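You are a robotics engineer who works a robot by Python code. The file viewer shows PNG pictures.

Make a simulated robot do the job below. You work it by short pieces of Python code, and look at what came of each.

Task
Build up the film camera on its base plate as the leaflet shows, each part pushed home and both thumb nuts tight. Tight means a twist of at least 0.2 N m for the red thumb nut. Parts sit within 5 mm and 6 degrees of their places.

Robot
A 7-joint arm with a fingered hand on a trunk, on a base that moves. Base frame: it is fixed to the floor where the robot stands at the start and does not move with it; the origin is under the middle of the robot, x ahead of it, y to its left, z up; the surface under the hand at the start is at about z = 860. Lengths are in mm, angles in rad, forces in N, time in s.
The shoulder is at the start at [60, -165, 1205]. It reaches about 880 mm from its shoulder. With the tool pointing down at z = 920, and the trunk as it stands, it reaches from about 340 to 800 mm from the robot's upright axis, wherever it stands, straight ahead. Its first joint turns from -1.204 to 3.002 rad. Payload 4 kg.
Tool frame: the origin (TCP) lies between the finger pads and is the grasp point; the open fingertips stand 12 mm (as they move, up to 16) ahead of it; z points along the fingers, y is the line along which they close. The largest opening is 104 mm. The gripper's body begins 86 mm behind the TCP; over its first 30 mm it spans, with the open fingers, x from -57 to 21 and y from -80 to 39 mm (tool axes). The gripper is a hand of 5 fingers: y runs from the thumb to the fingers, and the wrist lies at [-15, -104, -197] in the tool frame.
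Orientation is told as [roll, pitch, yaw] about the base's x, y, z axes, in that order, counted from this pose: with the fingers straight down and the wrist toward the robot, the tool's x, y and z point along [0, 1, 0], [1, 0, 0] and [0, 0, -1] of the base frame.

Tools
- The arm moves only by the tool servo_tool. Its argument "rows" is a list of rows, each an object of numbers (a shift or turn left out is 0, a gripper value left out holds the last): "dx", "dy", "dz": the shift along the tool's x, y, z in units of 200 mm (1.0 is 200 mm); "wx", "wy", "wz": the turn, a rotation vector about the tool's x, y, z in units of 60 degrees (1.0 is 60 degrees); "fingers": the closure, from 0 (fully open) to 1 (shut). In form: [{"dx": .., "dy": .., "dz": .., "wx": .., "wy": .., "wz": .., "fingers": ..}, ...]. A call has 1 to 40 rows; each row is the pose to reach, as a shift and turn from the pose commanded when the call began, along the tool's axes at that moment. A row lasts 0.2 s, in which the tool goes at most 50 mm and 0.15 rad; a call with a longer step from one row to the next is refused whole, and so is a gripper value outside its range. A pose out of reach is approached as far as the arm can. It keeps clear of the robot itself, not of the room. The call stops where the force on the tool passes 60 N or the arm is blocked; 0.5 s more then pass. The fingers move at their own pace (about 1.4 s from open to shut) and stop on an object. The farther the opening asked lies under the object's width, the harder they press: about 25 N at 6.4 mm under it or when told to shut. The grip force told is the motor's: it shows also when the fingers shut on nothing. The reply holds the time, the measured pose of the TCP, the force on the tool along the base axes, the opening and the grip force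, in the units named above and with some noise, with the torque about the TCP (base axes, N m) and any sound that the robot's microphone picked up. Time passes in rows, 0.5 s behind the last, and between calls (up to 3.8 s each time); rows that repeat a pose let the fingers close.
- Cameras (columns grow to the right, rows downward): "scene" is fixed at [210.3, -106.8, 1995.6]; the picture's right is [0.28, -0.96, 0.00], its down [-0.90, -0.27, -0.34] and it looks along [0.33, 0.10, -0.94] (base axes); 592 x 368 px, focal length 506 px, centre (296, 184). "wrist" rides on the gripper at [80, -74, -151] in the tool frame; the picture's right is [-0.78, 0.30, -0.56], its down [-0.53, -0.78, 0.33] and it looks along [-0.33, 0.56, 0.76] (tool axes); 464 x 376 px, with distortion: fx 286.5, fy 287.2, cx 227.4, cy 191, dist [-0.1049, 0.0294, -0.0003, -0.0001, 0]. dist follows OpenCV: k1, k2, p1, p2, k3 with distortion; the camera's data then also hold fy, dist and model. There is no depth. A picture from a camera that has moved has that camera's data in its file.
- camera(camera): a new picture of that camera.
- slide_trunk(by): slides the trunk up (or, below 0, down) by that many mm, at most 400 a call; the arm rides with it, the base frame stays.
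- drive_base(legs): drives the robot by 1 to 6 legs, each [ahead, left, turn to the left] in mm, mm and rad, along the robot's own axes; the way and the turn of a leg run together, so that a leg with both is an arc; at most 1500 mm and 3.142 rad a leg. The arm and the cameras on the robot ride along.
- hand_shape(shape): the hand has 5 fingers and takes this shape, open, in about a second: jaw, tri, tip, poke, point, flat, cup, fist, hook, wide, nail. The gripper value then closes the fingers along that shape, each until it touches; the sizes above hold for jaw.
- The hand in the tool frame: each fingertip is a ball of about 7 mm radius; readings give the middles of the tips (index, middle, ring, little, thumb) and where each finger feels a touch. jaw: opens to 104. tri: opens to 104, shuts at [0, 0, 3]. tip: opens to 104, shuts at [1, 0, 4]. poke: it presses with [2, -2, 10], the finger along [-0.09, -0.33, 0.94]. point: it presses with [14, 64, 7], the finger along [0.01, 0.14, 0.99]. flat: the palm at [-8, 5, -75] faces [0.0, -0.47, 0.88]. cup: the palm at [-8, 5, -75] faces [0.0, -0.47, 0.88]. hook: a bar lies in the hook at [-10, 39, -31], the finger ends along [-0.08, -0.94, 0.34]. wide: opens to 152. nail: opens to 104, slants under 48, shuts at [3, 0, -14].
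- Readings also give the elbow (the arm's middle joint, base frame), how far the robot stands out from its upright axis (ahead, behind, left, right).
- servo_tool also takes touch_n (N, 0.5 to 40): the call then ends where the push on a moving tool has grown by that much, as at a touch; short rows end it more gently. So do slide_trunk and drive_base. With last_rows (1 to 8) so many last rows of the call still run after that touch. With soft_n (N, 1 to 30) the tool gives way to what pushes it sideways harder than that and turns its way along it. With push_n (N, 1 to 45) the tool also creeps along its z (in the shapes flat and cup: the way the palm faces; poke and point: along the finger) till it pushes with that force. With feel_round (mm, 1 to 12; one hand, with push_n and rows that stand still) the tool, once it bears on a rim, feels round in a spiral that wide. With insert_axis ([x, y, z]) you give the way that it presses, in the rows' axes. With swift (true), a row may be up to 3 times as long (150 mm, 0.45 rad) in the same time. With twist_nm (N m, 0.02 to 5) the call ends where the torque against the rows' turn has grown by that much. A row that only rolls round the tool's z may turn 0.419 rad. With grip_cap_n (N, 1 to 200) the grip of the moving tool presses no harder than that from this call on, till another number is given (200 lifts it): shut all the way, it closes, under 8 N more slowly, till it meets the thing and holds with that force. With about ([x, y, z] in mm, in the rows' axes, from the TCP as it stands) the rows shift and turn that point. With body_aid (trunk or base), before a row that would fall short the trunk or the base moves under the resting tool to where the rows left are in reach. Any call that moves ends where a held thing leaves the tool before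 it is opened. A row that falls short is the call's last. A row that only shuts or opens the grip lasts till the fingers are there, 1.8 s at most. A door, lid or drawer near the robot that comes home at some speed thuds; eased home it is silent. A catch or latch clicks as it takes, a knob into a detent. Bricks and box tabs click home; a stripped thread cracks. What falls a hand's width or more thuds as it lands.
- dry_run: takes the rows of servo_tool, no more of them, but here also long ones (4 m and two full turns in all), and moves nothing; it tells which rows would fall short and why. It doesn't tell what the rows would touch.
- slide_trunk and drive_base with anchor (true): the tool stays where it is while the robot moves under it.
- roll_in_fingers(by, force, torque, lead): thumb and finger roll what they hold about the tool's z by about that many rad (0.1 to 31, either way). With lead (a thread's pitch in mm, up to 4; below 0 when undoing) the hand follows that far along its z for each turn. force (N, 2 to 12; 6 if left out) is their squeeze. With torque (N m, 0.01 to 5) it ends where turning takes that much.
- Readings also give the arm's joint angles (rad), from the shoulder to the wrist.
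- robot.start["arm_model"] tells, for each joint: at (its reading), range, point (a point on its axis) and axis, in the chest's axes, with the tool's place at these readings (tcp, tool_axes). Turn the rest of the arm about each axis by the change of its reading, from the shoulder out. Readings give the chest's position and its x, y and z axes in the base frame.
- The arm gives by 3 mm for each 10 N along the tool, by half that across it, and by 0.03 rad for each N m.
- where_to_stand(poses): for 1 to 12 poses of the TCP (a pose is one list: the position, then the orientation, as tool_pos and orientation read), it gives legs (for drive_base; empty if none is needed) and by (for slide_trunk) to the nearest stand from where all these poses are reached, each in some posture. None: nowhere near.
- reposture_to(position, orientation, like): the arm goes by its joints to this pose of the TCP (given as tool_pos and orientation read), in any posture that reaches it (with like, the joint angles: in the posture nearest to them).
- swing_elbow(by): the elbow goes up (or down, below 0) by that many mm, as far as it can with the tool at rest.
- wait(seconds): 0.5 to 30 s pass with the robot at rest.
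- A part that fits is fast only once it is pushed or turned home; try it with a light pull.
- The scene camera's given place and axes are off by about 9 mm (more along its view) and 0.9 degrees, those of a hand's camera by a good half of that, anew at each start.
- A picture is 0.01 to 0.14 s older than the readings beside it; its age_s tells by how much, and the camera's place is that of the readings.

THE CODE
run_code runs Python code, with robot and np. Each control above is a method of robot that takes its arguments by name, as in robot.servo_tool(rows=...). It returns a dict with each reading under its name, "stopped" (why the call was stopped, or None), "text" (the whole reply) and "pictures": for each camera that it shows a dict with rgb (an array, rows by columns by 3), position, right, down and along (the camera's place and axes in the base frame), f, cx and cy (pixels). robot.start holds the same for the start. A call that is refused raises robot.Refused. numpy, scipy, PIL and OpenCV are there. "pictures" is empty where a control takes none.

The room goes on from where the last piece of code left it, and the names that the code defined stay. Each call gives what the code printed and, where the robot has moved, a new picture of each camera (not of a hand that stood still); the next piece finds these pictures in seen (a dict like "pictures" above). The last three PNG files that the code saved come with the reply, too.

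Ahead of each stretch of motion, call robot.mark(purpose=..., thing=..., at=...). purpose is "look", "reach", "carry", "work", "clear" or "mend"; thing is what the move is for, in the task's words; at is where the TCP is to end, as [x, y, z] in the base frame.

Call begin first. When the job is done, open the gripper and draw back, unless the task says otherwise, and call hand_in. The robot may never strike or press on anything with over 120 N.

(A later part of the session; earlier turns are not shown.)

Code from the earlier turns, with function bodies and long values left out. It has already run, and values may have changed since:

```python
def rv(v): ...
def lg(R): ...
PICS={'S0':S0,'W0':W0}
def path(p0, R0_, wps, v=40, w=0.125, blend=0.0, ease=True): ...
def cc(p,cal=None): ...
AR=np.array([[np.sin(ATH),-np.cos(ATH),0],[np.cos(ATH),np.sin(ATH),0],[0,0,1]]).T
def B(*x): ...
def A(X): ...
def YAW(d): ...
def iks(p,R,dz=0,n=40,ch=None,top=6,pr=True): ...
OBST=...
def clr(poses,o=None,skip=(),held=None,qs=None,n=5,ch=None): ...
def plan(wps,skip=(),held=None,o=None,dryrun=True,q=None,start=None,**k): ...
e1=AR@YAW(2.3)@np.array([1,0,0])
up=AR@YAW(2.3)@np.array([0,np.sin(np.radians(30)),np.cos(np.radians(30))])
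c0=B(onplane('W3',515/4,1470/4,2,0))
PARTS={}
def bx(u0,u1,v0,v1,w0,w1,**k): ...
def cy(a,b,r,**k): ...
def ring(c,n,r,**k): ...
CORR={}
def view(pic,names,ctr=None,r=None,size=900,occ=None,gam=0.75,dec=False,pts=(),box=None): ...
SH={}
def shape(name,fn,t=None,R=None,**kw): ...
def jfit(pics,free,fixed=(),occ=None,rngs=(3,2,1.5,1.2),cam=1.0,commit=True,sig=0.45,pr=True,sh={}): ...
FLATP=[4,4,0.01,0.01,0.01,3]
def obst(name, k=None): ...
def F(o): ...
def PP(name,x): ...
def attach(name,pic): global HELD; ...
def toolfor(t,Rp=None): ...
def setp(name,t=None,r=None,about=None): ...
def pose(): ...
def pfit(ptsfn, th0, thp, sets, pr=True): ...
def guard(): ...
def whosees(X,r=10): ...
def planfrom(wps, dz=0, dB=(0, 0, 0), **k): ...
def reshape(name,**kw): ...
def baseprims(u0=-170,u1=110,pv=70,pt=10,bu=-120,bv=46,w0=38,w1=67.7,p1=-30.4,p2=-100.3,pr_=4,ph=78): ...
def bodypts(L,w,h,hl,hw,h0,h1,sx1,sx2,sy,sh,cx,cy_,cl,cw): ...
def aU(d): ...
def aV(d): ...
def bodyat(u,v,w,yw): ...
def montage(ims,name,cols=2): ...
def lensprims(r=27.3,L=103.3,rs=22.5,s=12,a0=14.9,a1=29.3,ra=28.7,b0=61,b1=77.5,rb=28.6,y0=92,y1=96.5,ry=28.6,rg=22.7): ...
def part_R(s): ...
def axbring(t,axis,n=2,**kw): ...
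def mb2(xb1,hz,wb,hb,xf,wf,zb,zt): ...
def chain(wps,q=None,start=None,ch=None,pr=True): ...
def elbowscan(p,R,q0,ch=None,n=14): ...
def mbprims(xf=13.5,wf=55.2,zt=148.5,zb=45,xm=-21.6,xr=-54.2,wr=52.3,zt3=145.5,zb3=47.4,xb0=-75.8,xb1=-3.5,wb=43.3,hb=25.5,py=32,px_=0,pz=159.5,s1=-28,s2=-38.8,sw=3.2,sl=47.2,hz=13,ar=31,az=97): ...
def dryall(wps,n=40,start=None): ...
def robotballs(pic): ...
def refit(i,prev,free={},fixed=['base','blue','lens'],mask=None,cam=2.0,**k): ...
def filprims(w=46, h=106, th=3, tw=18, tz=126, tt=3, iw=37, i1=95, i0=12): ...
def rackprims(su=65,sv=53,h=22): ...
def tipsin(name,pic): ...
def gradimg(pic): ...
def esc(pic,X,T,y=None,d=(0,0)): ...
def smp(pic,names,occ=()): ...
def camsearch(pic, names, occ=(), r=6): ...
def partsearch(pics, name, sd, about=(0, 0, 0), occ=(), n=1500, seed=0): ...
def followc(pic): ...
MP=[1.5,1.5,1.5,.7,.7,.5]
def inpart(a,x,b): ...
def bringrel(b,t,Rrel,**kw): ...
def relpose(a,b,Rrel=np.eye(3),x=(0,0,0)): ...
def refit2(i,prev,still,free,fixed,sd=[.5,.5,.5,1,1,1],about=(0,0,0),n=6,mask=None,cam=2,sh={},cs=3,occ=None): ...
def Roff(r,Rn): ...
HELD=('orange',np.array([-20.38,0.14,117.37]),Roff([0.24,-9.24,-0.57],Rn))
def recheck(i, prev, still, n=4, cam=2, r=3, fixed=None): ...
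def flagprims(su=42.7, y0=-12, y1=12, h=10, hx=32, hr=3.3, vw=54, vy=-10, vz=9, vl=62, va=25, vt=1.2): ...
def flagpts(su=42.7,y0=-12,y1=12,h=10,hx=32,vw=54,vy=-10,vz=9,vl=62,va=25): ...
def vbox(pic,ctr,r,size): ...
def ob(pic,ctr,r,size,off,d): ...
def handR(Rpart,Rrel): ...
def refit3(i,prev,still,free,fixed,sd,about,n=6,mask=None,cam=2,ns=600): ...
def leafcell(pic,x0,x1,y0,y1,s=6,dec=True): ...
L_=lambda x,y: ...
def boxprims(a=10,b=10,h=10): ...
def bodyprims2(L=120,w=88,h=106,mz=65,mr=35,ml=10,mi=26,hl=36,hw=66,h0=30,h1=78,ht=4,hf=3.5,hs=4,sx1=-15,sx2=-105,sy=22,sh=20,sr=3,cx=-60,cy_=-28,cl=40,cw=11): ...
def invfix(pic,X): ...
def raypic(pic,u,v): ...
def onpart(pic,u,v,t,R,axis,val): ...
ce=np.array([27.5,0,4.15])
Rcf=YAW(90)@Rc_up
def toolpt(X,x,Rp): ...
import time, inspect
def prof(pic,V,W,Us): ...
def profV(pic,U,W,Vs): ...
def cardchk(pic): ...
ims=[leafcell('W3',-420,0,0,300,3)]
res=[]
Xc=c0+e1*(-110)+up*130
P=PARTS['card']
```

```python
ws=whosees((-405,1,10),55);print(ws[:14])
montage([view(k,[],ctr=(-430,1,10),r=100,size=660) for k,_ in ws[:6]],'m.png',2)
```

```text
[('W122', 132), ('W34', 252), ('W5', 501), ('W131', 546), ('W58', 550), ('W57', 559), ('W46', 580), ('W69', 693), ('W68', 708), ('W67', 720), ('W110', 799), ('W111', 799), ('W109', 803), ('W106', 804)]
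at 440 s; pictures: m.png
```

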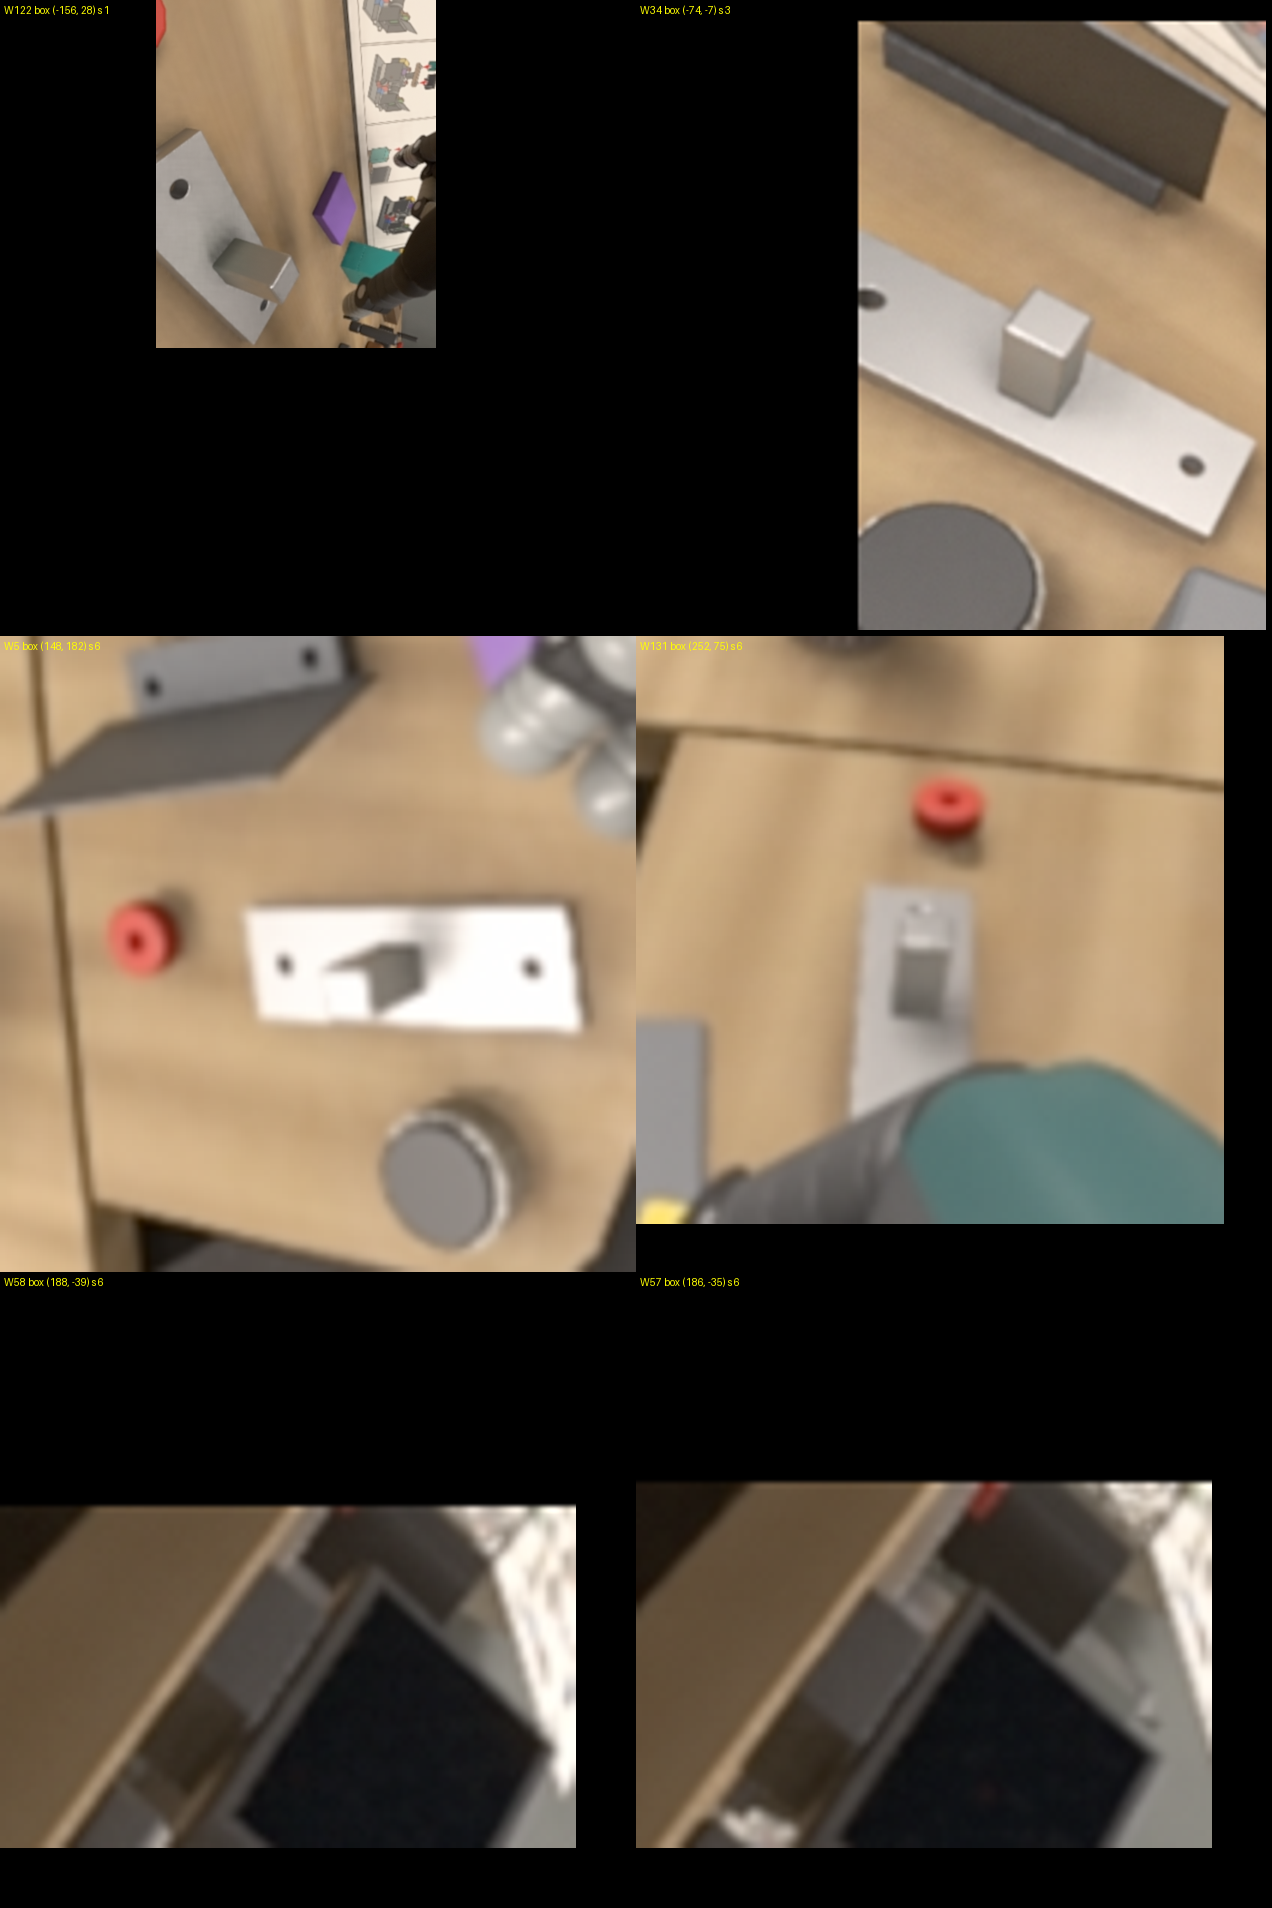

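```python
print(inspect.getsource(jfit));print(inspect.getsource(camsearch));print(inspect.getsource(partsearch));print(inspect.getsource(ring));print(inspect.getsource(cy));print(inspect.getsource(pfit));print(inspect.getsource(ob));print(FLATP,MP)
print({k:np.round(CORR[k],1).tolist() for k in ('W122','W123','W124','W125','W34','W5','W102','W103','W104','W105') if k in CORR})
def tprims(a=58,b=18,h=6,hx=45,hr=3.4,pw=7.2,ph=34,px_=0,py_=0):
    return [bx(-a,a,-b,b,0,h),bx(px_-pw,px_+pw,py_-pw,py_+pw,h,ph),ring([hx,0,h],[0,0,1],hr),ring([-hx,0,h],[0,0,1],hr)]
shape('tplate',tprims,np.array([-405.5,1.3,0]),YAW(6.2))
montage([view(k,['tplate'],ctr=(-415,1,10),r=85,size=660) for k in ('W122','W123','W124','W34','W5','S131')],'m.png',3)
```

```text
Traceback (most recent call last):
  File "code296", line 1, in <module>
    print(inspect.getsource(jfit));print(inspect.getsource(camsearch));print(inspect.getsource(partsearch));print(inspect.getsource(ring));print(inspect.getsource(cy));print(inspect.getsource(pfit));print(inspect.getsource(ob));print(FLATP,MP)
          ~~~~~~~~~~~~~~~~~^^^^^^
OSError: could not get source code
at 440 s; pictures: none, as the robot has not moved
```

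```python
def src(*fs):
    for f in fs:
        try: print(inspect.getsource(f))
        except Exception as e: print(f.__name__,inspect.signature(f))
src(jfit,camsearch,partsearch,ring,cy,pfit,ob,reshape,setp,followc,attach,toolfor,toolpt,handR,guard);print(FLATP,MP)
print({k:np.round(CORR[k],1).tolist() for k in ('W122','W123','W124','W125','W34','W5','W102','W103','W104','W105') if k in CORR})
def tprims(a=58,b=18,h=6,hx=45,hr=3.4,pw=7.2,ph=34,px_=0,py_=0):
    return [bx(-a,a,-b,b,0,h),bx(px_-pw,px_+pw,py_-pw,py_+pw,h,ph),ring([hx,0,h],[0,0,1],hr),ring([-hx,0,h],[0,0,1],hr)]
shape('tplate',tprims,np.array([-405.5,1.3,0]),YAW(6.2))
montage([view(k,['tplate'],ctr=(-415,1,10),r=85,size=660) for k in ('W122','W123','W124','W34','W5','S131')],'m.png',3)
```

```text
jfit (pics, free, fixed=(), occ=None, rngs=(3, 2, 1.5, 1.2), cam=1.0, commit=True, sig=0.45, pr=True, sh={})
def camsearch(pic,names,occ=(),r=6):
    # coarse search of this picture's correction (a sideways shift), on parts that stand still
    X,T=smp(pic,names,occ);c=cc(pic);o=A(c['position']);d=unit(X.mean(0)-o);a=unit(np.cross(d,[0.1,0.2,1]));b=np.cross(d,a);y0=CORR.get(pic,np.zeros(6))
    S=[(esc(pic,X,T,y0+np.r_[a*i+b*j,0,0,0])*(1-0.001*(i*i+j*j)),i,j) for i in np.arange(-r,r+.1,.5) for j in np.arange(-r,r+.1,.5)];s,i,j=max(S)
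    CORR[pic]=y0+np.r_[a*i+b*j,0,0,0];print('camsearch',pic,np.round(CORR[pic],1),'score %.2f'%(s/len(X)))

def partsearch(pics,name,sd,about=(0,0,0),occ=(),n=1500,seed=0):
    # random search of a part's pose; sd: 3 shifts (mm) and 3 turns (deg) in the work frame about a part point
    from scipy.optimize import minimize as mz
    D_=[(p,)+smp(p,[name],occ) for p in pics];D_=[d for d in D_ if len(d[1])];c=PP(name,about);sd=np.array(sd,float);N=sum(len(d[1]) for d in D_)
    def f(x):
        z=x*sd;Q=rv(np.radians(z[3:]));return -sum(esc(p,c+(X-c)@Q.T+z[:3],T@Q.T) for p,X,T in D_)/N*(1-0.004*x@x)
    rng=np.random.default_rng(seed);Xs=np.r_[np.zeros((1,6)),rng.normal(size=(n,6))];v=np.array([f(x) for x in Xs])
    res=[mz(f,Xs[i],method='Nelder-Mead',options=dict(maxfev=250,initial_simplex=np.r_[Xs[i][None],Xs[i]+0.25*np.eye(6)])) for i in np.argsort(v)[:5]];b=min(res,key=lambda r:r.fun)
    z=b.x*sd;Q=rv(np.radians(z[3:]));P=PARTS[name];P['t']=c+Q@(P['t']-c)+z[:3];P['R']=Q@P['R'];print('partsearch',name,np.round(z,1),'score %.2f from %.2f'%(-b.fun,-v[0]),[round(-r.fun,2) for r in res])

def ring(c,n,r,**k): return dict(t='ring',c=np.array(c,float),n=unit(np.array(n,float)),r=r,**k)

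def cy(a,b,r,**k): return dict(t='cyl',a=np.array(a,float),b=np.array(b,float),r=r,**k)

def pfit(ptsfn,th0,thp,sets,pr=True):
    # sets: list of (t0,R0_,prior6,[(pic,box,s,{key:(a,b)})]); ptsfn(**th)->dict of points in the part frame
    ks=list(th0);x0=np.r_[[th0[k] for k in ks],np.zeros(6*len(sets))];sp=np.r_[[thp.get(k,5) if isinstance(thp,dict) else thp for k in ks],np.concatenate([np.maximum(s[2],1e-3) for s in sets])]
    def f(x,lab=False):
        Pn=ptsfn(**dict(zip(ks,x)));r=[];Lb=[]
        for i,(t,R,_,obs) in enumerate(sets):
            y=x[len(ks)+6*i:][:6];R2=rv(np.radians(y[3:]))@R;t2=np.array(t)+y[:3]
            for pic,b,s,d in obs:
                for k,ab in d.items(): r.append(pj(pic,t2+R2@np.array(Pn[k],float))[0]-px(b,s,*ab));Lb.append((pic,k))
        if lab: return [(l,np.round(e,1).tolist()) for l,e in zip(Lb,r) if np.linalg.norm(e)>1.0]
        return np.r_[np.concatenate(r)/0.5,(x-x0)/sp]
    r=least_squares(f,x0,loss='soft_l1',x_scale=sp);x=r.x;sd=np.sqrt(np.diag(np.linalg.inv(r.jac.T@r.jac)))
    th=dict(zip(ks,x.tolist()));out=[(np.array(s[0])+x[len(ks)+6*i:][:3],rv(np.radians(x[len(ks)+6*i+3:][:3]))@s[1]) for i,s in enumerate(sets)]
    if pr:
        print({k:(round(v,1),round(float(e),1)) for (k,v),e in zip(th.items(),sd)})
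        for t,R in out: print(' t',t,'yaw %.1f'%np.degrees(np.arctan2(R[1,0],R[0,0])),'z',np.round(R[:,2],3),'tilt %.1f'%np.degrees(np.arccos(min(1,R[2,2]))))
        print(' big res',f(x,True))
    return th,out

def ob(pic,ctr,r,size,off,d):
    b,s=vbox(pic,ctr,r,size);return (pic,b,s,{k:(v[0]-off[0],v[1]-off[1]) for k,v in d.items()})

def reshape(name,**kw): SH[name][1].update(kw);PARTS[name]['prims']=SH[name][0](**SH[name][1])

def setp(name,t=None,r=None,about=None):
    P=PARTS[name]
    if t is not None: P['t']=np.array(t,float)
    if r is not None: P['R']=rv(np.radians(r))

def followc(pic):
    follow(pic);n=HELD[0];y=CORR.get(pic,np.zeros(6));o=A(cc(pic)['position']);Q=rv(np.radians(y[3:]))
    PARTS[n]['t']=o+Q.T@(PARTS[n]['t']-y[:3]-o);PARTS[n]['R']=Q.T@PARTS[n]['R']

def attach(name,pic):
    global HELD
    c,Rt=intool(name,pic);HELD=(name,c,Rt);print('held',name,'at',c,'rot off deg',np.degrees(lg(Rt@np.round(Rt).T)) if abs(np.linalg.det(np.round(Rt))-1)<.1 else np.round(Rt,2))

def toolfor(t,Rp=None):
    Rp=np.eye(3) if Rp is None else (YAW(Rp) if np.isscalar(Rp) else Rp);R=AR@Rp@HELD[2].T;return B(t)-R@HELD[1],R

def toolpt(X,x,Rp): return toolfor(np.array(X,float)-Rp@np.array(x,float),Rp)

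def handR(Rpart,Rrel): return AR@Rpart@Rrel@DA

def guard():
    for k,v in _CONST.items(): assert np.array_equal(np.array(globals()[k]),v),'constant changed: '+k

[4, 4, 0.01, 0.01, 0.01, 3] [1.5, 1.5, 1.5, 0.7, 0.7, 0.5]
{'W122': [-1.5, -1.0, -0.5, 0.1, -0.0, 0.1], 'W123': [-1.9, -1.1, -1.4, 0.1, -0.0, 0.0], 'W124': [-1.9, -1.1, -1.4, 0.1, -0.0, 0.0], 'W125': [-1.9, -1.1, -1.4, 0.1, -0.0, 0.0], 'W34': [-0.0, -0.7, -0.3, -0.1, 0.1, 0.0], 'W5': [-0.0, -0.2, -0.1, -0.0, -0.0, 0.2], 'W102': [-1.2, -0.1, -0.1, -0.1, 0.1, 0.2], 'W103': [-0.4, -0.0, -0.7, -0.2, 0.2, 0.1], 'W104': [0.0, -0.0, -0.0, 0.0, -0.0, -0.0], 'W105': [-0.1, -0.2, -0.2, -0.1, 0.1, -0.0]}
at 440 s; pictures: m.png
```

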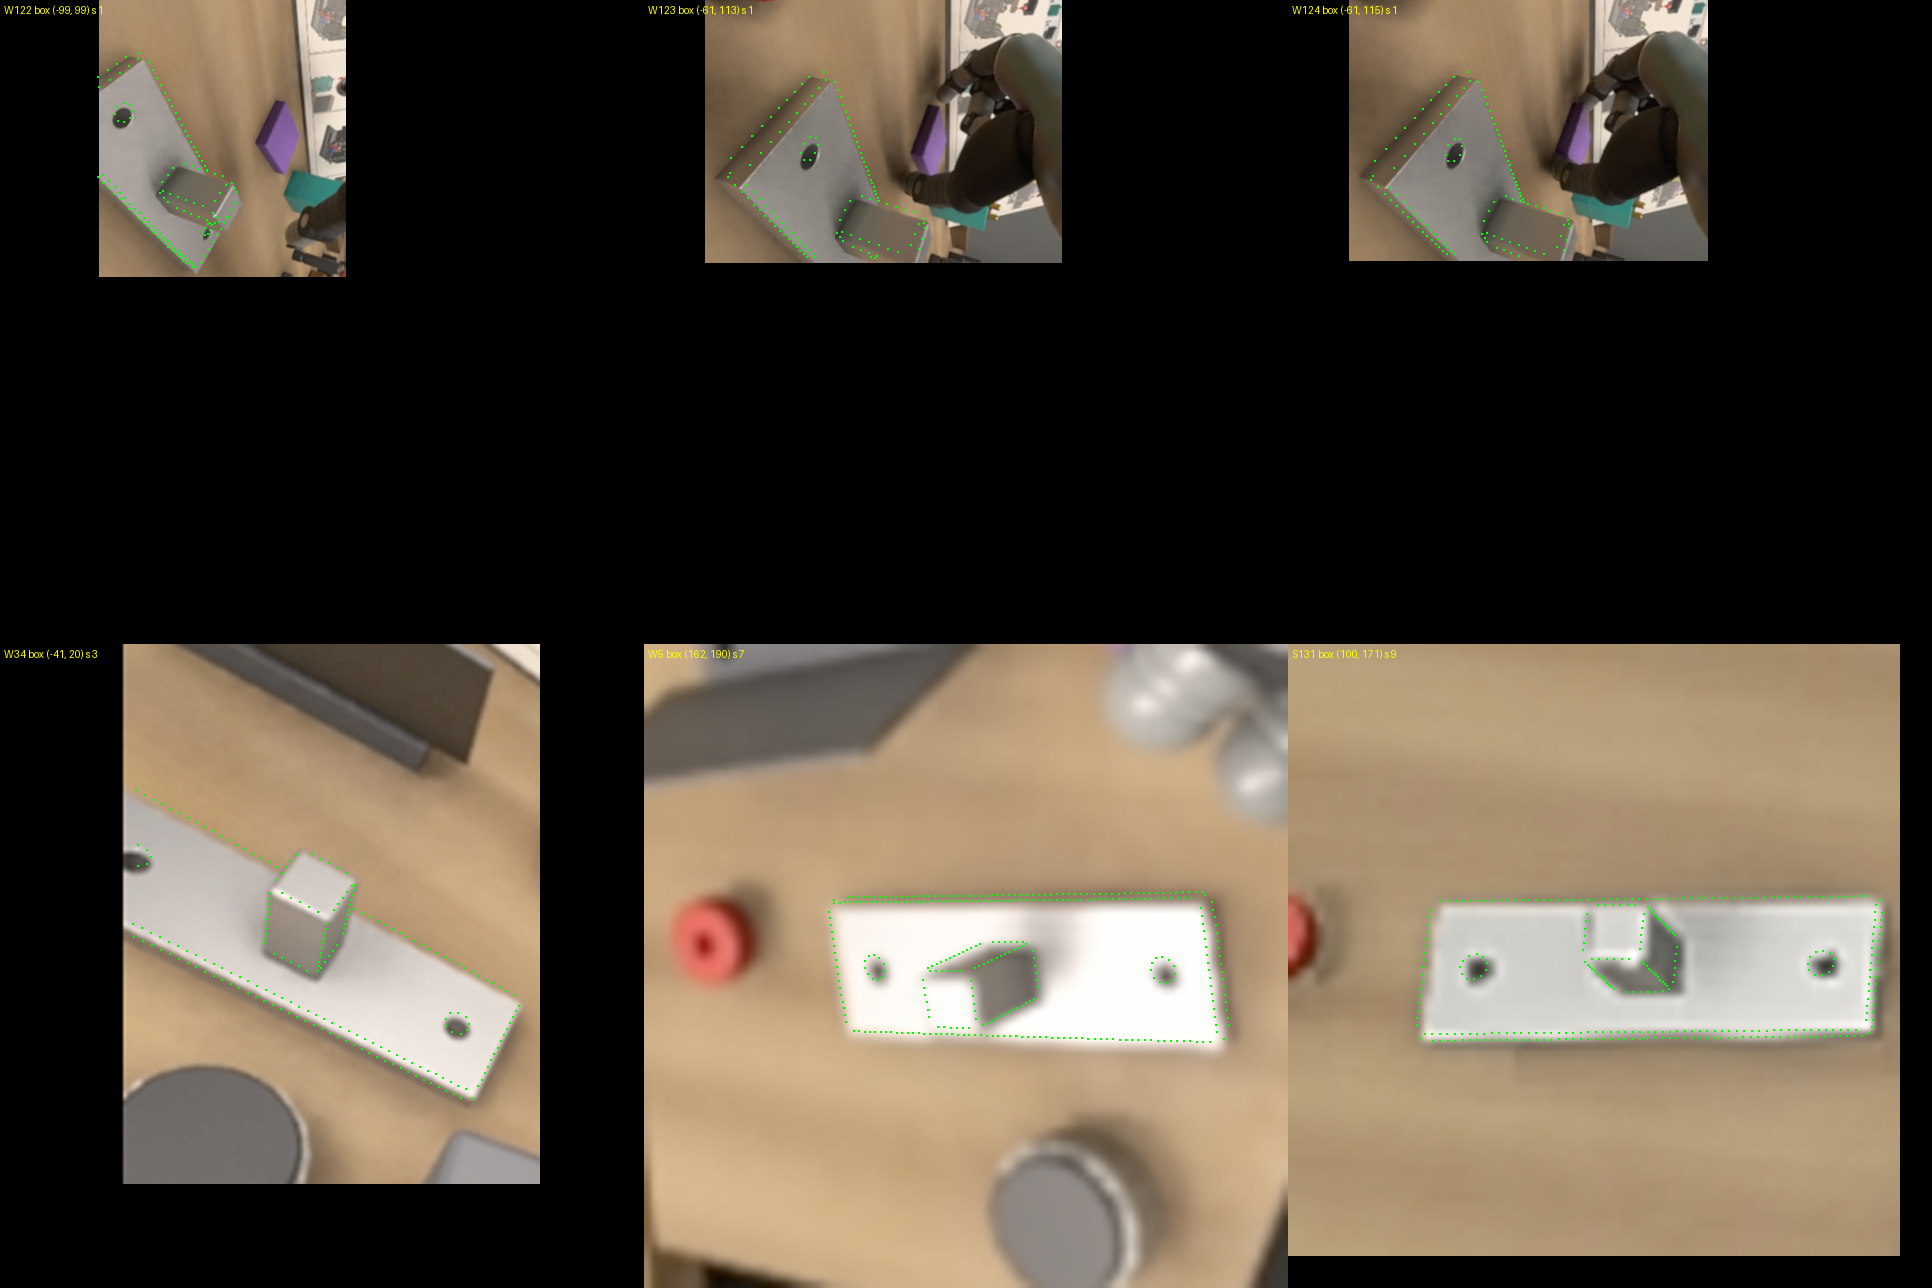

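```python
pp=['W122','W123','W34','W5','S131']
keep={k:CORR[k].copy() for k in pp}
jfit(pp,{'tplate':FLATP},cam=1.5,rngs=(5,4,3,2,1.5),sh={'tplate':dict(a=1,b=1,h=1,hx=.7,hr=.5,pw=.5,ph=1.5,px_=.7,py_=.7)})
print(SH['tplate'][1])
montage([view(k,['tplate'],box=b,size=900) for k,b in (('W122',(0,140,180,376)),('W123',(0,160,220,376)),('W34',(0,60,150,190)))],'m.png',3)
```

```text
tplate t [-406.12, 0.72, -0.0] rot [-0.0, -0.0, 6.24] sd [0.59, 0.6, 0.01, 0.01, 0.01, 0.14]
  shape tplate {'a': (58.8, 0.2), 'b': (17.2, 0.1), 'h': (4.6, 0.1), 'hx': (44.8, 0.1), 'hr': (2.8, 0.1), 'pw': (7.1, 0.0), 'ph': (34.0, 0.2), 'px_': (0.3, 0.1), 'py_': (-0.5, 0.1)}
   [('W122', 'tplate', 254, 0.11), ('W123', 'tplate', 229, 0.13), ('W34', 'tplate', 164, 0.23), ('W5', 'tplate', 118, 0.24), ('S131', 'tplate', 91, 0.18)]
   cam {'W122': [-1.2, -0.51, 1.99, -0.42, -0.06, -0.18], 'W123': [-1.69, -1.67, 0.06, 0.39, 0.02, -0.05], 'W34': [-0.48, 1.02, -2.08, -0.11, -0.21, 0.19], 'W5': [0.36, -0.13, 0.13, -0.28, -0.15, 0.02], 'S131': [-0.04, -0.05, -2.46, 0.0, -0.0, -0.0]}
{'a': 58.77790472892186, 'b': 17.232535447246672, 'h': 4.61355044825884, 'hx': 44.82493931213226, 'hr': 2.809850955158707, 'pw': 7.117464952840267, 'ph': 33.99860295035909, 'px_': 0.3361362187594049, 'py_': -0.486459460120119}
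montage scaled by 0.733
at 440 s; pictures: m.png
```

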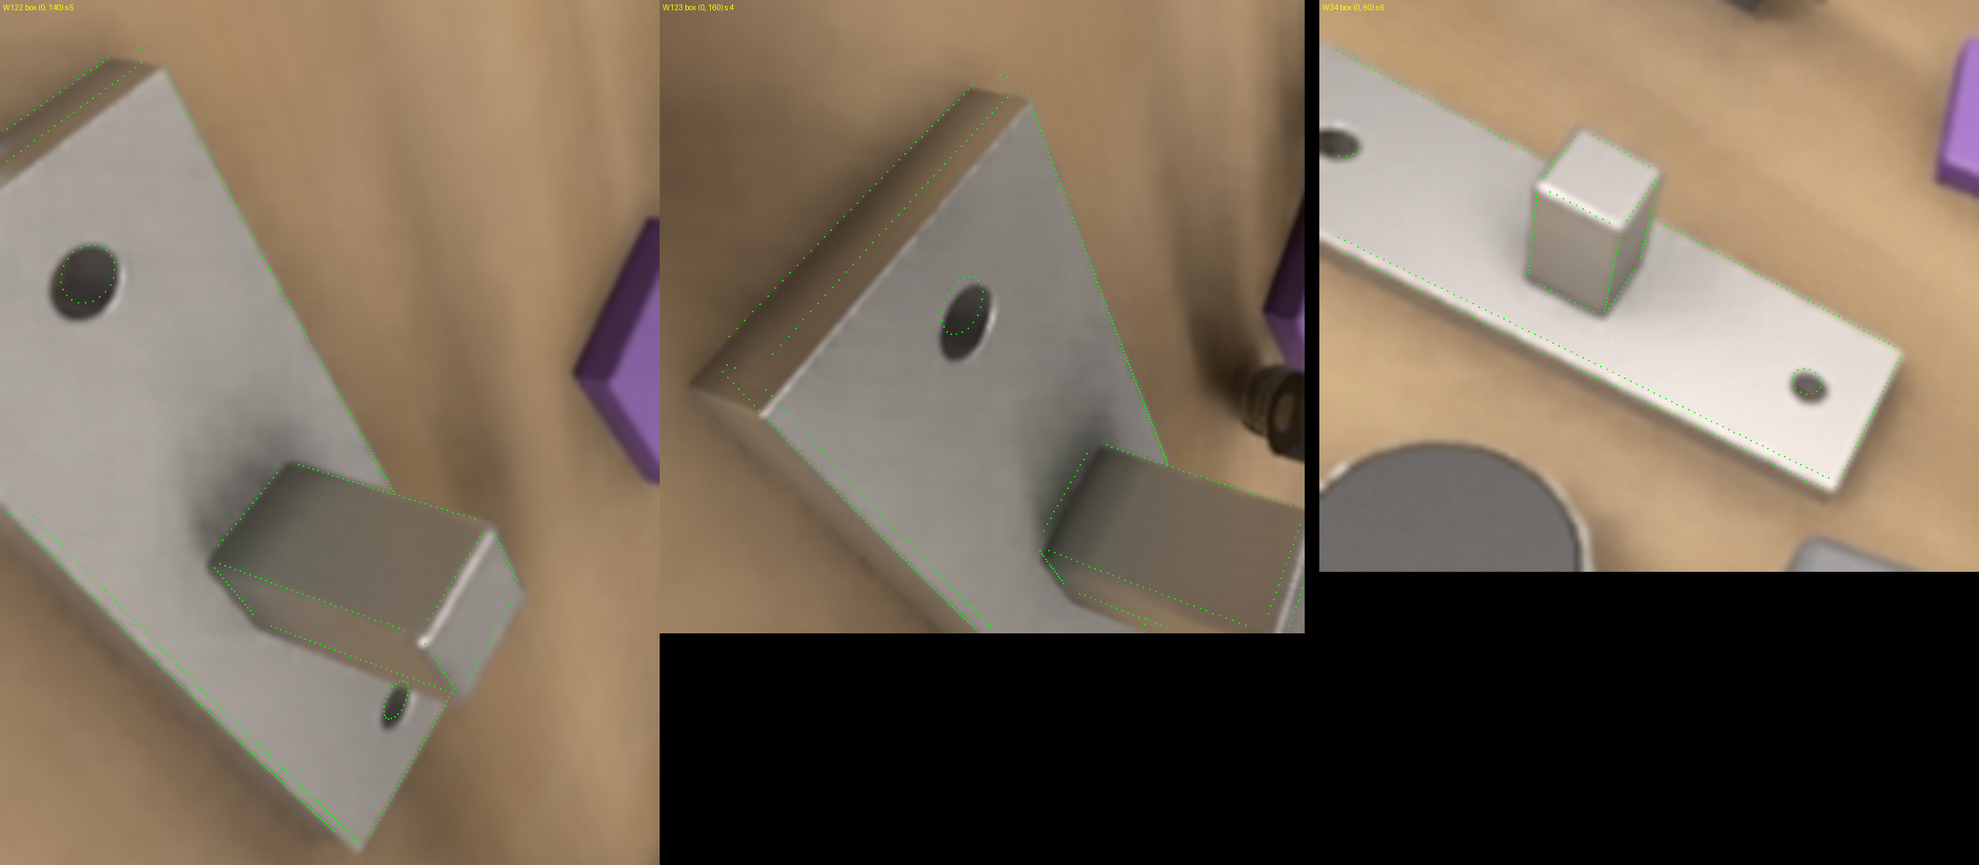

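```python
for k in pp: CORR[k]=keep[k].copy()
def tpts(a,b,h,hx,pw,ph,px_,py_):
    d={'h-':(-hx,0,h),'h+':(hx,0,h)}
    for i,s in (('-',-1),('+',1)):
        for j,t in (('-',-1),('+',1)):
            d['t'+i+j]=(s*a,t*b,h);d['b'+i+j]=(s*a,t*b,0);d['p'+i+j]=(px_+s*pw,py_+t*pw,h);d['q'+i+j]=(px_+s*pw,py_+t*pw,ph)
    return d
sc=lambda d,ox:{k:(v[0]/.733-ox,v[1]/.733) for k,v in d.items()}
o1=('W122',(0,140,180,376),5,sc({'t-+':(164,68),'b-+':(112,58),'h-':(85,282),'t+-':(360,851),'h+':(396,704),'p-+':(290,462),'p--':(207,567),'p+-':(258,630),'q-+':(494,524),'q--':(422,645),'q++':(528,597),'q+-':(462,703)},0))
o2=('W123',(0,160,220,376),4,sc({'t-+':(1031,99),'b-+':(972,87),'t--':(763,417),'b--':(689,385),'h-':(967,322),'p-+':(1103,446),'p--':(1040,557),'p+-':(1072,603)},900))
o3=('W34',(0,60,150,190),6,sc({'t++':(1904,353),'t+-':(1835,493),'h+':(1808,387),'h-':(1338,145),'q-+':(1582,126),'q++':(1662,172),'q+-':(1620,230),'q--':(1533,186),'p+-':(1604,320),'p--':(1525,277)},1800))
pr6=[2,2,2,.7,.7,.7]
th,out=pfit(tpts,dict(a=58,b=18,h=6,hx=45,pw=7.2,ph=34,px_=0,py_=0),dict(hx=.2),[(np.array([-405.5,0,0]),YAW(6.2),pr6,[o]) for o in (o1,o2,o3)])
```

```text
{'a': (57.7, 0.3), 'b': (17.6, 0.2), 'h': (7.4, 0.2), 'hx': (45.0, 0.2), 'pw': (7.4, 0.1), 'ph': (36.9, 0.4), 'px_': (0.2, 0.3), 'py_': (-0.1, 0.2)}
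 t [-405.45   -1.02    0.13] yaw 6.3 z [0.01 0.01 1.  ] tilt 0.5
 t [-405.57   -0.96    0.15] yaw 6.4 z [0.   0.01 1.  ] tilt 0.4
 t [-404.59   -0.13   -1.53] yaw 5.9 z [-0.01 -0.    1.  ] tilt 0.6
 big res [(('W122', 'q++'), [-0.2, -1.2])]
at 440 s; pictures: none, as the robot has not moved
```

```python
reshape('tplate',a=57.7,b=17.6,h=7.4,hx=45,hr=3.5,pw=7.4,ph=37,px_=0,py_=0);PARTS['tplate']['t']=np.array([-405.5,-0.9,0]);PARTS['tplate']['R']=YAW(6.3)
jfit(pp,{'tplate':FLATP},cam=1.5,rngs=(2,1.5,1.2),sh={'tplate':dict(a=.5,b=.5,h=.5,hr=.3,pw=.3,ph=.7)})
montage([view(k,['tplate'],box=b,size=640) for k,b in (('W122',(0,140,180,376)),('W123',(0,160,220,376)),('W34',(0,60,150,190)))],'m.png',3)
for k in PICS:
    s=PICS[k].get('st')
    if k[0]=='W' and s and s.get('shape') in('tri','tip') and s['opening']<30: print(k,s['shape'],s['opening'],s['grasp_force'],np.round(s['fingertips'],0).tolist()[:2],s['fingertips'][4])
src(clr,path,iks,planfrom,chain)
```

```text
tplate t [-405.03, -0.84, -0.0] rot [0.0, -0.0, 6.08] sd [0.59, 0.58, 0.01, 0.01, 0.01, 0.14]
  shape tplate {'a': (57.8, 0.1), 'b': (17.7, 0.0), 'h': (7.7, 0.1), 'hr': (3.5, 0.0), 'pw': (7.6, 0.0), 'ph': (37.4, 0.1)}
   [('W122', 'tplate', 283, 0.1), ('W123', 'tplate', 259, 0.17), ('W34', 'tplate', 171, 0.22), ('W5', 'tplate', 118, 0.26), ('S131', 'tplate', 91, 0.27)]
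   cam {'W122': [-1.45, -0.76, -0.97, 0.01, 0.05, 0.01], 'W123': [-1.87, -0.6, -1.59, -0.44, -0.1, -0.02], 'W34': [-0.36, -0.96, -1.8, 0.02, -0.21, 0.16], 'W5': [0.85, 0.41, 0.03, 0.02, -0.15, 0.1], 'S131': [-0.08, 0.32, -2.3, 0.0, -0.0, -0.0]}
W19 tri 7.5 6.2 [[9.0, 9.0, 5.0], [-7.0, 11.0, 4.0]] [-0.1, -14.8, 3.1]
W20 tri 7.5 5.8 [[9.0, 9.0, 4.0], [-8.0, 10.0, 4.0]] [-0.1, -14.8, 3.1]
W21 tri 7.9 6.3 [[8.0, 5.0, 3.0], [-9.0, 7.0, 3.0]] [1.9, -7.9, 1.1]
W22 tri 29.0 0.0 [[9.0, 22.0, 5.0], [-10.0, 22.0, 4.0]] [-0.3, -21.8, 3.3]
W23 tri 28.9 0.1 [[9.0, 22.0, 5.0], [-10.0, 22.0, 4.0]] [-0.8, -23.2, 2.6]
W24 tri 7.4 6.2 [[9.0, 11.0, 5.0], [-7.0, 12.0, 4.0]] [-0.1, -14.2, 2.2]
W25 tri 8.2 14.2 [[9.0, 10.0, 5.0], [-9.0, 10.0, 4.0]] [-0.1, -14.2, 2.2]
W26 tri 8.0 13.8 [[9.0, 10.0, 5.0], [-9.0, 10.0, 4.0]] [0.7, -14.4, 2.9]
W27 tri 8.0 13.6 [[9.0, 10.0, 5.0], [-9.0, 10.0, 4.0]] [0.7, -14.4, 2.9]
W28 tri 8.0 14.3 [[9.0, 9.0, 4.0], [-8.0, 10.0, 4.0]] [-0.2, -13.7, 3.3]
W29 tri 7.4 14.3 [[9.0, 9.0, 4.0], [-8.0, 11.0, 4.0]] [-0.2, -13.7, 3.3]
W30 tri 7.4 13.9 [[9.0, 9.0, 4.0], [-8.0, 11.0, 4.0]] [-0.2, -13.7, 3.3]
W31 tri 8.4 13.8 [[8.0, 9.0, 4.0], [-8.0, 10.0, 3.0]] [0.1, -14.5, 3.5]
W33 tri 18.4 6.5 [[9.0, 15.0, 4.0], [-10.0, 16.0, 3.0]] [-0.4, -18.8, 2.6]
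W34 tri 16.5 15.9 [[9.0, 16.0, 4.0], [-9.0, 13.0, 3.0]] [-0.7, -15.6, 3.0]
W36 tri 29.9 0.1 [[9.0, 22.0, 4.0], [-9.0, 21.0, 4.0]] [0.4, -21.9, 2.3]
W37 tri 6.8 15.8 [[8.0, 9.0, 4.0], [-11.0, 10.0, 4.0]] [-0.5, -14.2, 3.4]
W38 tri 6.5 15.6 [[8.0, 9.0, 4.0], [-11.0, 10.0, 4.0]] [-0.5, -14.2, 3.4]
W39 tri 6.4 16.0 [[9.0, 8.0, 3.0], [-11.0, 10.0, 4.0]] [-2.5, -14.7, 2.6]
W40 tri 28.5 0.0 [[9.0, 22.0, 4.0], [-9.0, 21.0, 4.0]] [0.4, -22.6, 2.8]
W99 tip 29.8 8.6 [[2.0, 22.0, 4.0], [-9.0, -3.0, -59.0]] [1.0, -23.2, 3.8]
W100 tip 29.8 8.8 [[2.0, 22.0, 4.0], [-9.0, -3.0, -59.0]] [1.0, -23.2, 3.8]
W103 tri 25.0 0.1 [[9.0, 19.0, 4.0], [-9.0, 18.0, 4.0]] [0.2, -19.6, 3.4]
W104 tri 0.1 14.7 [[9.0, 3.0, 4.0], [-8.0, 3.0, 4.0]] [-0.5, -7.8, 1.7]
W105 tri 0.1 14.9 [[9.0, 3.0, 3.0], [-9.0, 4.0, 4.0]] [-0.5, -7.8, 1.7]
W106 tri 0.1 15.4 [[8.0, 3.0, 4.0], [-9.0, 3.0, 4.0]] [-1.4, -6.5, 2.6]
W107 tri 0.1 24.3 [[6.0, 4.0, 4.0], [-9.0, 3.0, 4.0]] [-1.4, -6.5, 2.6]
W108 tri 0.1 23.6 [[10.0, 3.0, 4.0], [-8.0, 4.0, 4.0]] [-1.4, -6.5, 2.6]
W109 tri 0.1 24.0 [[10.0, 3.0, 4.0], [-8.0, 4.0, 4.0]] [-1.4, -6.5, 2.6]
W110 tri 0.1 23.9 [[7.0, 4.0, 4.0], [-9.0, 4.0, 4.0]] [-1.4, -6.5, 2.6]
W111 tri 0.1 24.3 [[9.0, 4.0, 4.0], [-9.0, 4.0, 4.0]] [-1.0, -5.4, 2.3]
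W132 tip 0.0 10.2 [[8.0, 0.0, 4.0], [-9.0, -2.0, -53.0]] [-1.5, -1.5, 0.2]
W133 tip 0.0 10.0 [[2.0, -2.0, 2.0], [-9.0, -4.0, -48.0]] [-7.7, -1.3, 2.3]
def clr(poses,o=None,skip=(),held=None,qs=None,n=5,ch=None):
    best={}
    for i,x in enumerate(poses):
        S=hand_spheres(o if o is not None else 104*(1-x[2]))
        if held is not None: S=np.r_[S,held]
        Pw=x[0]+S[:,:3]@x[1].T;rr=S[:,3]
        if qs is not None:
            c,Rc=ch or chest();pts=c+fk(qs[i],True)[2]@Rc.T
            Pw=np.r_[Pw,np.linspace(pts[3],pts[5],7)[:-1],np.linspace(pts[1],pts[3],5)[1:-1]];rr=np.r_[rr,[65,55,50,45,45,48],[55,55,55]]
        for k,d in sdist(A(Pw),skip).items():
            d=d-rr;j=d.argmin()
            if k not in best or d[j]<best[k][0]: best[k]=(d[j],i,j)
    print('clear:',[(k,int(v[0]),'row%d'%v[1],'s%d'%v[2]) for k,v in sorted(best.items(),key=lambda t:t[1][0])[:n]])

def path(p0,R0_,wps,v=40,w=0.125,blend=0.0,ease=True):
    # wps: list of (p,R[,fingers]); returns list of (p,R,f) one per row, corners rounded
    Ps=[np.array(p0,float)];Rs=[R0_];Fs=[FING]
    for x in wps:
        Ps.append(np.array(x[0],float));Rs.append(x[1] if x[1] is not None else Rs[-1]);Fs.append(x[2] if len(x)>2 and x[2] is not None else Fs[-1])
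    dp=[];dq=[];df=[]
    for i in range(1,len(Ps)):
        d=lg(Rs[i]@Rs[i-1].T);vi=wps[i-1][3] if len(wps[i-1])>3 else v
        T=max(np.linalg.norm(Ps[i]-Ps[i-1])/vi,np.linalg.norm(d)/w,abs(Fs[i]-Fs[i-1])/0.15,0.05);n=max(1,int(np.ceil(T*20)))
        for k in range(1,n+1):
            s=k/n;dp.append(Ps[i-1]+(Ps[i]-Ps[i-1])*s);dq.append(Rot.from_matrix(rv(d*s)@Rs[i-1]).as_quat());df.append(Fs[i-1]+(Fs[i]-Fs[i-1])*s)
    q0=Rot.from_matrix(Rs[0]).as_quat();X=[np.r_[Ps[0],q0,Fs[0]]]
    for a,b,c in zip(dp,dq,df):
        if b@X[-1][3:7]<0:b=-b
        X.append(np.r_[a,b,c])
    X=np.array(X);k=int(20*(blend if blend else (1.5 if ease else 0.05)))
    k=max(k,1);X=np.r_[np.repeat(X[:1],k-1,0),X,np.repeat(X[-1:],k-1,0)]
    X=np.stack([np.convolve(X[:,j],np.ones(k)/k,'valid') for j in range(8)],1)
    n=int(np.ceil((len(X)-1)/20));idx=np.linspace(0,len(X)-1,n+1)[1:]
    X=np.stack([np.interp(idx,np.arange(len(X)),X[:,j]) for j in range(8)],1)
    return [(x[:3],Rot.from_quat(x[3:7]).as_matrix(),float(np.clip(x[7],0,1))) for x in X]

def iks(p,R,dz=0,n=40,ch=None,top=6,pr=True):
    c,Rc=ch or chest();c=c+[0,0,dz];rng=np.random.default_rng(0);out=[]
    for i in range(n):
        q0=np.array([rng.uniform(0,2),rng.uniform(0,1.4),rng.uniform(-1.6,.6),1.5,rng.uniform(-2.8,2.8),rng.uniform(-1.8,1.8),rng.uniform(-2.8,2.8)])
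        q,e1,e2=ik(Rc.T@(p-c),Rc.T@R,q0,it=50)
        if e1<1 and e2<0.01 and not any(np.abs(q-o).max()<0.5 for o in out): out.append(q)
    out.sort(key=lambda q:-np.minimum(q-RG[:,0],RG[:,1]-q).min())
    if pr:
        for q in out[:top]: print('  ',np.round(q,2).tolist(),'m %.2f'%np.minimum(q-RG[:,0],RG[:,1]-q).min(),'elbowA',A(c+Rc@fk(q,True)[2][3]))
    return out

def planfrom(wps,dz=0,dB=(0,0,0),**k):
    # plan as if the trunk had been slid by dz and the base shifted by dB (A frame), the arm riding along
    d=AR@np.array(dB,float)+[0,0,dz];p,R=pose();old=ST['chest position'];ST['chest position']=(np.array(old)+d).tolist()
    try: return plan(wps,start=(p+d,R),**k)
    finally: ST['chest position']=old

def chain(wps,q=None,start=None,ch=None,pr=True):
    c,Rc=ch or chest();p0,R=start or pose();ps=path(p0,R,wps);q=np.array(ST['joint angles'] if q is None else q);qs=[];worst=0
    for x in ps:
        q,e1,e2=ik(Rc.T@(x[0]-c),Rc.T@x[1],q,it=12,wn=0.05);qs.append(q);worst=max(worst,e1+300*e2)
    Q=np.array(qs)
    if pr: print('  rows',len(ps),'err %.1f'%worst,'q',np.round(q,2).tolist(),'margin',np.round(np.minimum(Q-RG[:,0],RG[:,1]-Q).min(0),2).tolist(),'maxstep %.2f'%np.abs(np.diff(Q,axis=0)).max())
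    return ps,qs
at 440 s; pictures: m.png
```

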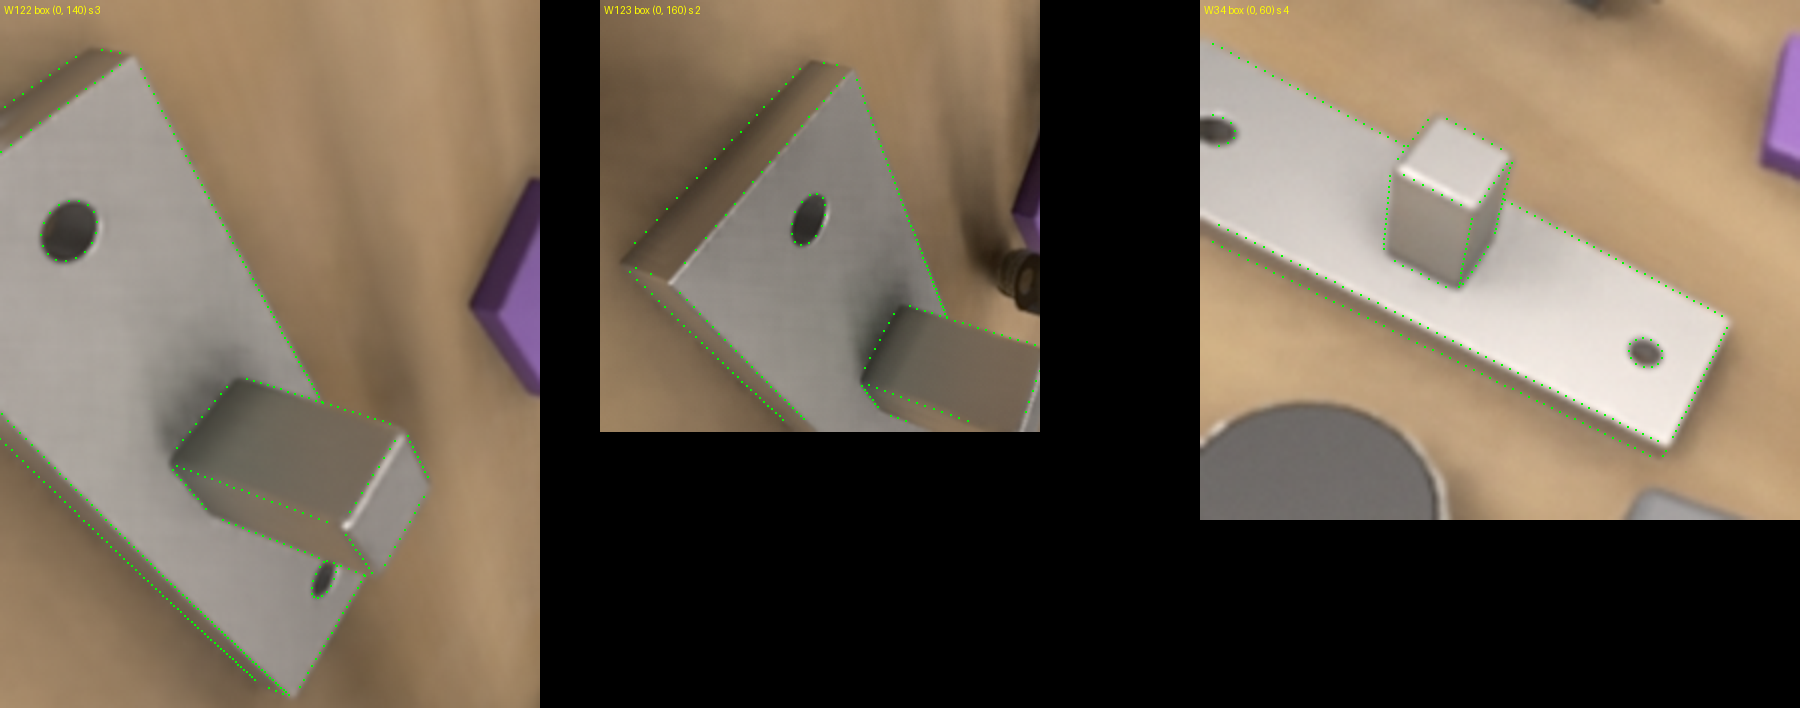

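```python
reshape('tplate',pw=7.55,ph=37.4,h=7.6)
for k in ('topplate','post'): OBST.pop(k,None)
obst('tplate');obst('card')
OBST['card#0']=np.array([-59.5,-31,0,40,10,170,203.5])
T=PARTS['tplate'];Rg=handR(T['R'],YAW(90));print(np.round(AR.T@Rg,2))
gp=np.array([0,0,24.0]);tc=np.array([0.8,0,3.3])
pg=B(PP('tplate',gp))-Rg@tc;print(A(pg))
p0,R0=pose()
Rm=rv(lg(Rg@R0.T)*0.35)@R0
wps=[(p0+AR@[-8,3,22],R0,0.9),(B([-190,-15,245]),Rm,F(40)),(B([-385,-3,140]),Rg,F(40)),(pg+[0,0,38],Rg,F(40))]
ps,qs=plan(wps,blend=2.5,skip=('card#0',))
Rs=handR(np.eye(3),YAW(90));pS=PP('body',np.array([-59.15,17.5,108.6]))
w2=[(pg,Rg)];ps2,qs2=plan(w2,start=ps[-1][:2],q=qs[-1],o=30)
w3=[(pg+[0,0,120],Rg),(B([-260,10,250]),Rs),(B(pS+gp+[0,0,35])-Rs@tc,Rs)];ps3,qs3=plan(w3,start=(pg,Rg),q=qs2[-1],o=15,blend=2.5)
```

```text
[[ 0.11 -0.99  0.  ]
 [-0.99 -0.11  0.  ]
 [-0.   -0.   -1.  ]]
[-405.11   -0.05   27.3 ]
rows 14 err 0.0 q [0.77, 0.28, -1.25, 1.51, 1.2, -1.02, -0.68] margin [1.92, 0.68, 1.31, 0.75, 0.85, 0.21, 2.22] elbowA [ -22.22 -128.19  281.08]
clear: [('tplate#1', 23, 'row13', 's0'), ('body#6', 34, 'row0', 's7'), ('body#0', 37, 'row0', 's12'), ('tplate#0', 46, 'row13', 's0'), ('body#5', 48, 'row0', 's13')]
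every row is in reach

rows 3 err 0.0 q [0.73, 0.26, -1.27, 1.41, 1.2, -0.96, -0.76] margin [1.88, 0.66, 1.29, 1.02, 1.66, 1.0, 2.25] elbowA [ -30.37 -136.9   270.2 ]
clear: [('tplate#1', 6, 'row1', 's12'), ('tplate#0', 8, 'row2', 's0'), ('table', 16, 'row2', 's0'), ('card#0', 30, 'row2', 's25'), ('yellow#0', 34, 'row2', 's26')]
rows 15 err 0.0 q [0.81, 1.15, -0.87, 1.85, 1.85, -1.29, -1.04] margin [1.89, 0.67, 1.3, 0.54, 1.02, 0.72, 1.96] elbowA [ 206.59 -243.37  419.75]
clear: [('tplate#1', -1, 'row0', 's12'), ('tplate#0', 17, 'row0', 's0'), ('table', 24, 'row0', 's0'), ('body#6', 31, 'row12', 's0'), ('card#0', 32, 'row0', 's25')]
at 443 s; pictures: scene, wrist
```

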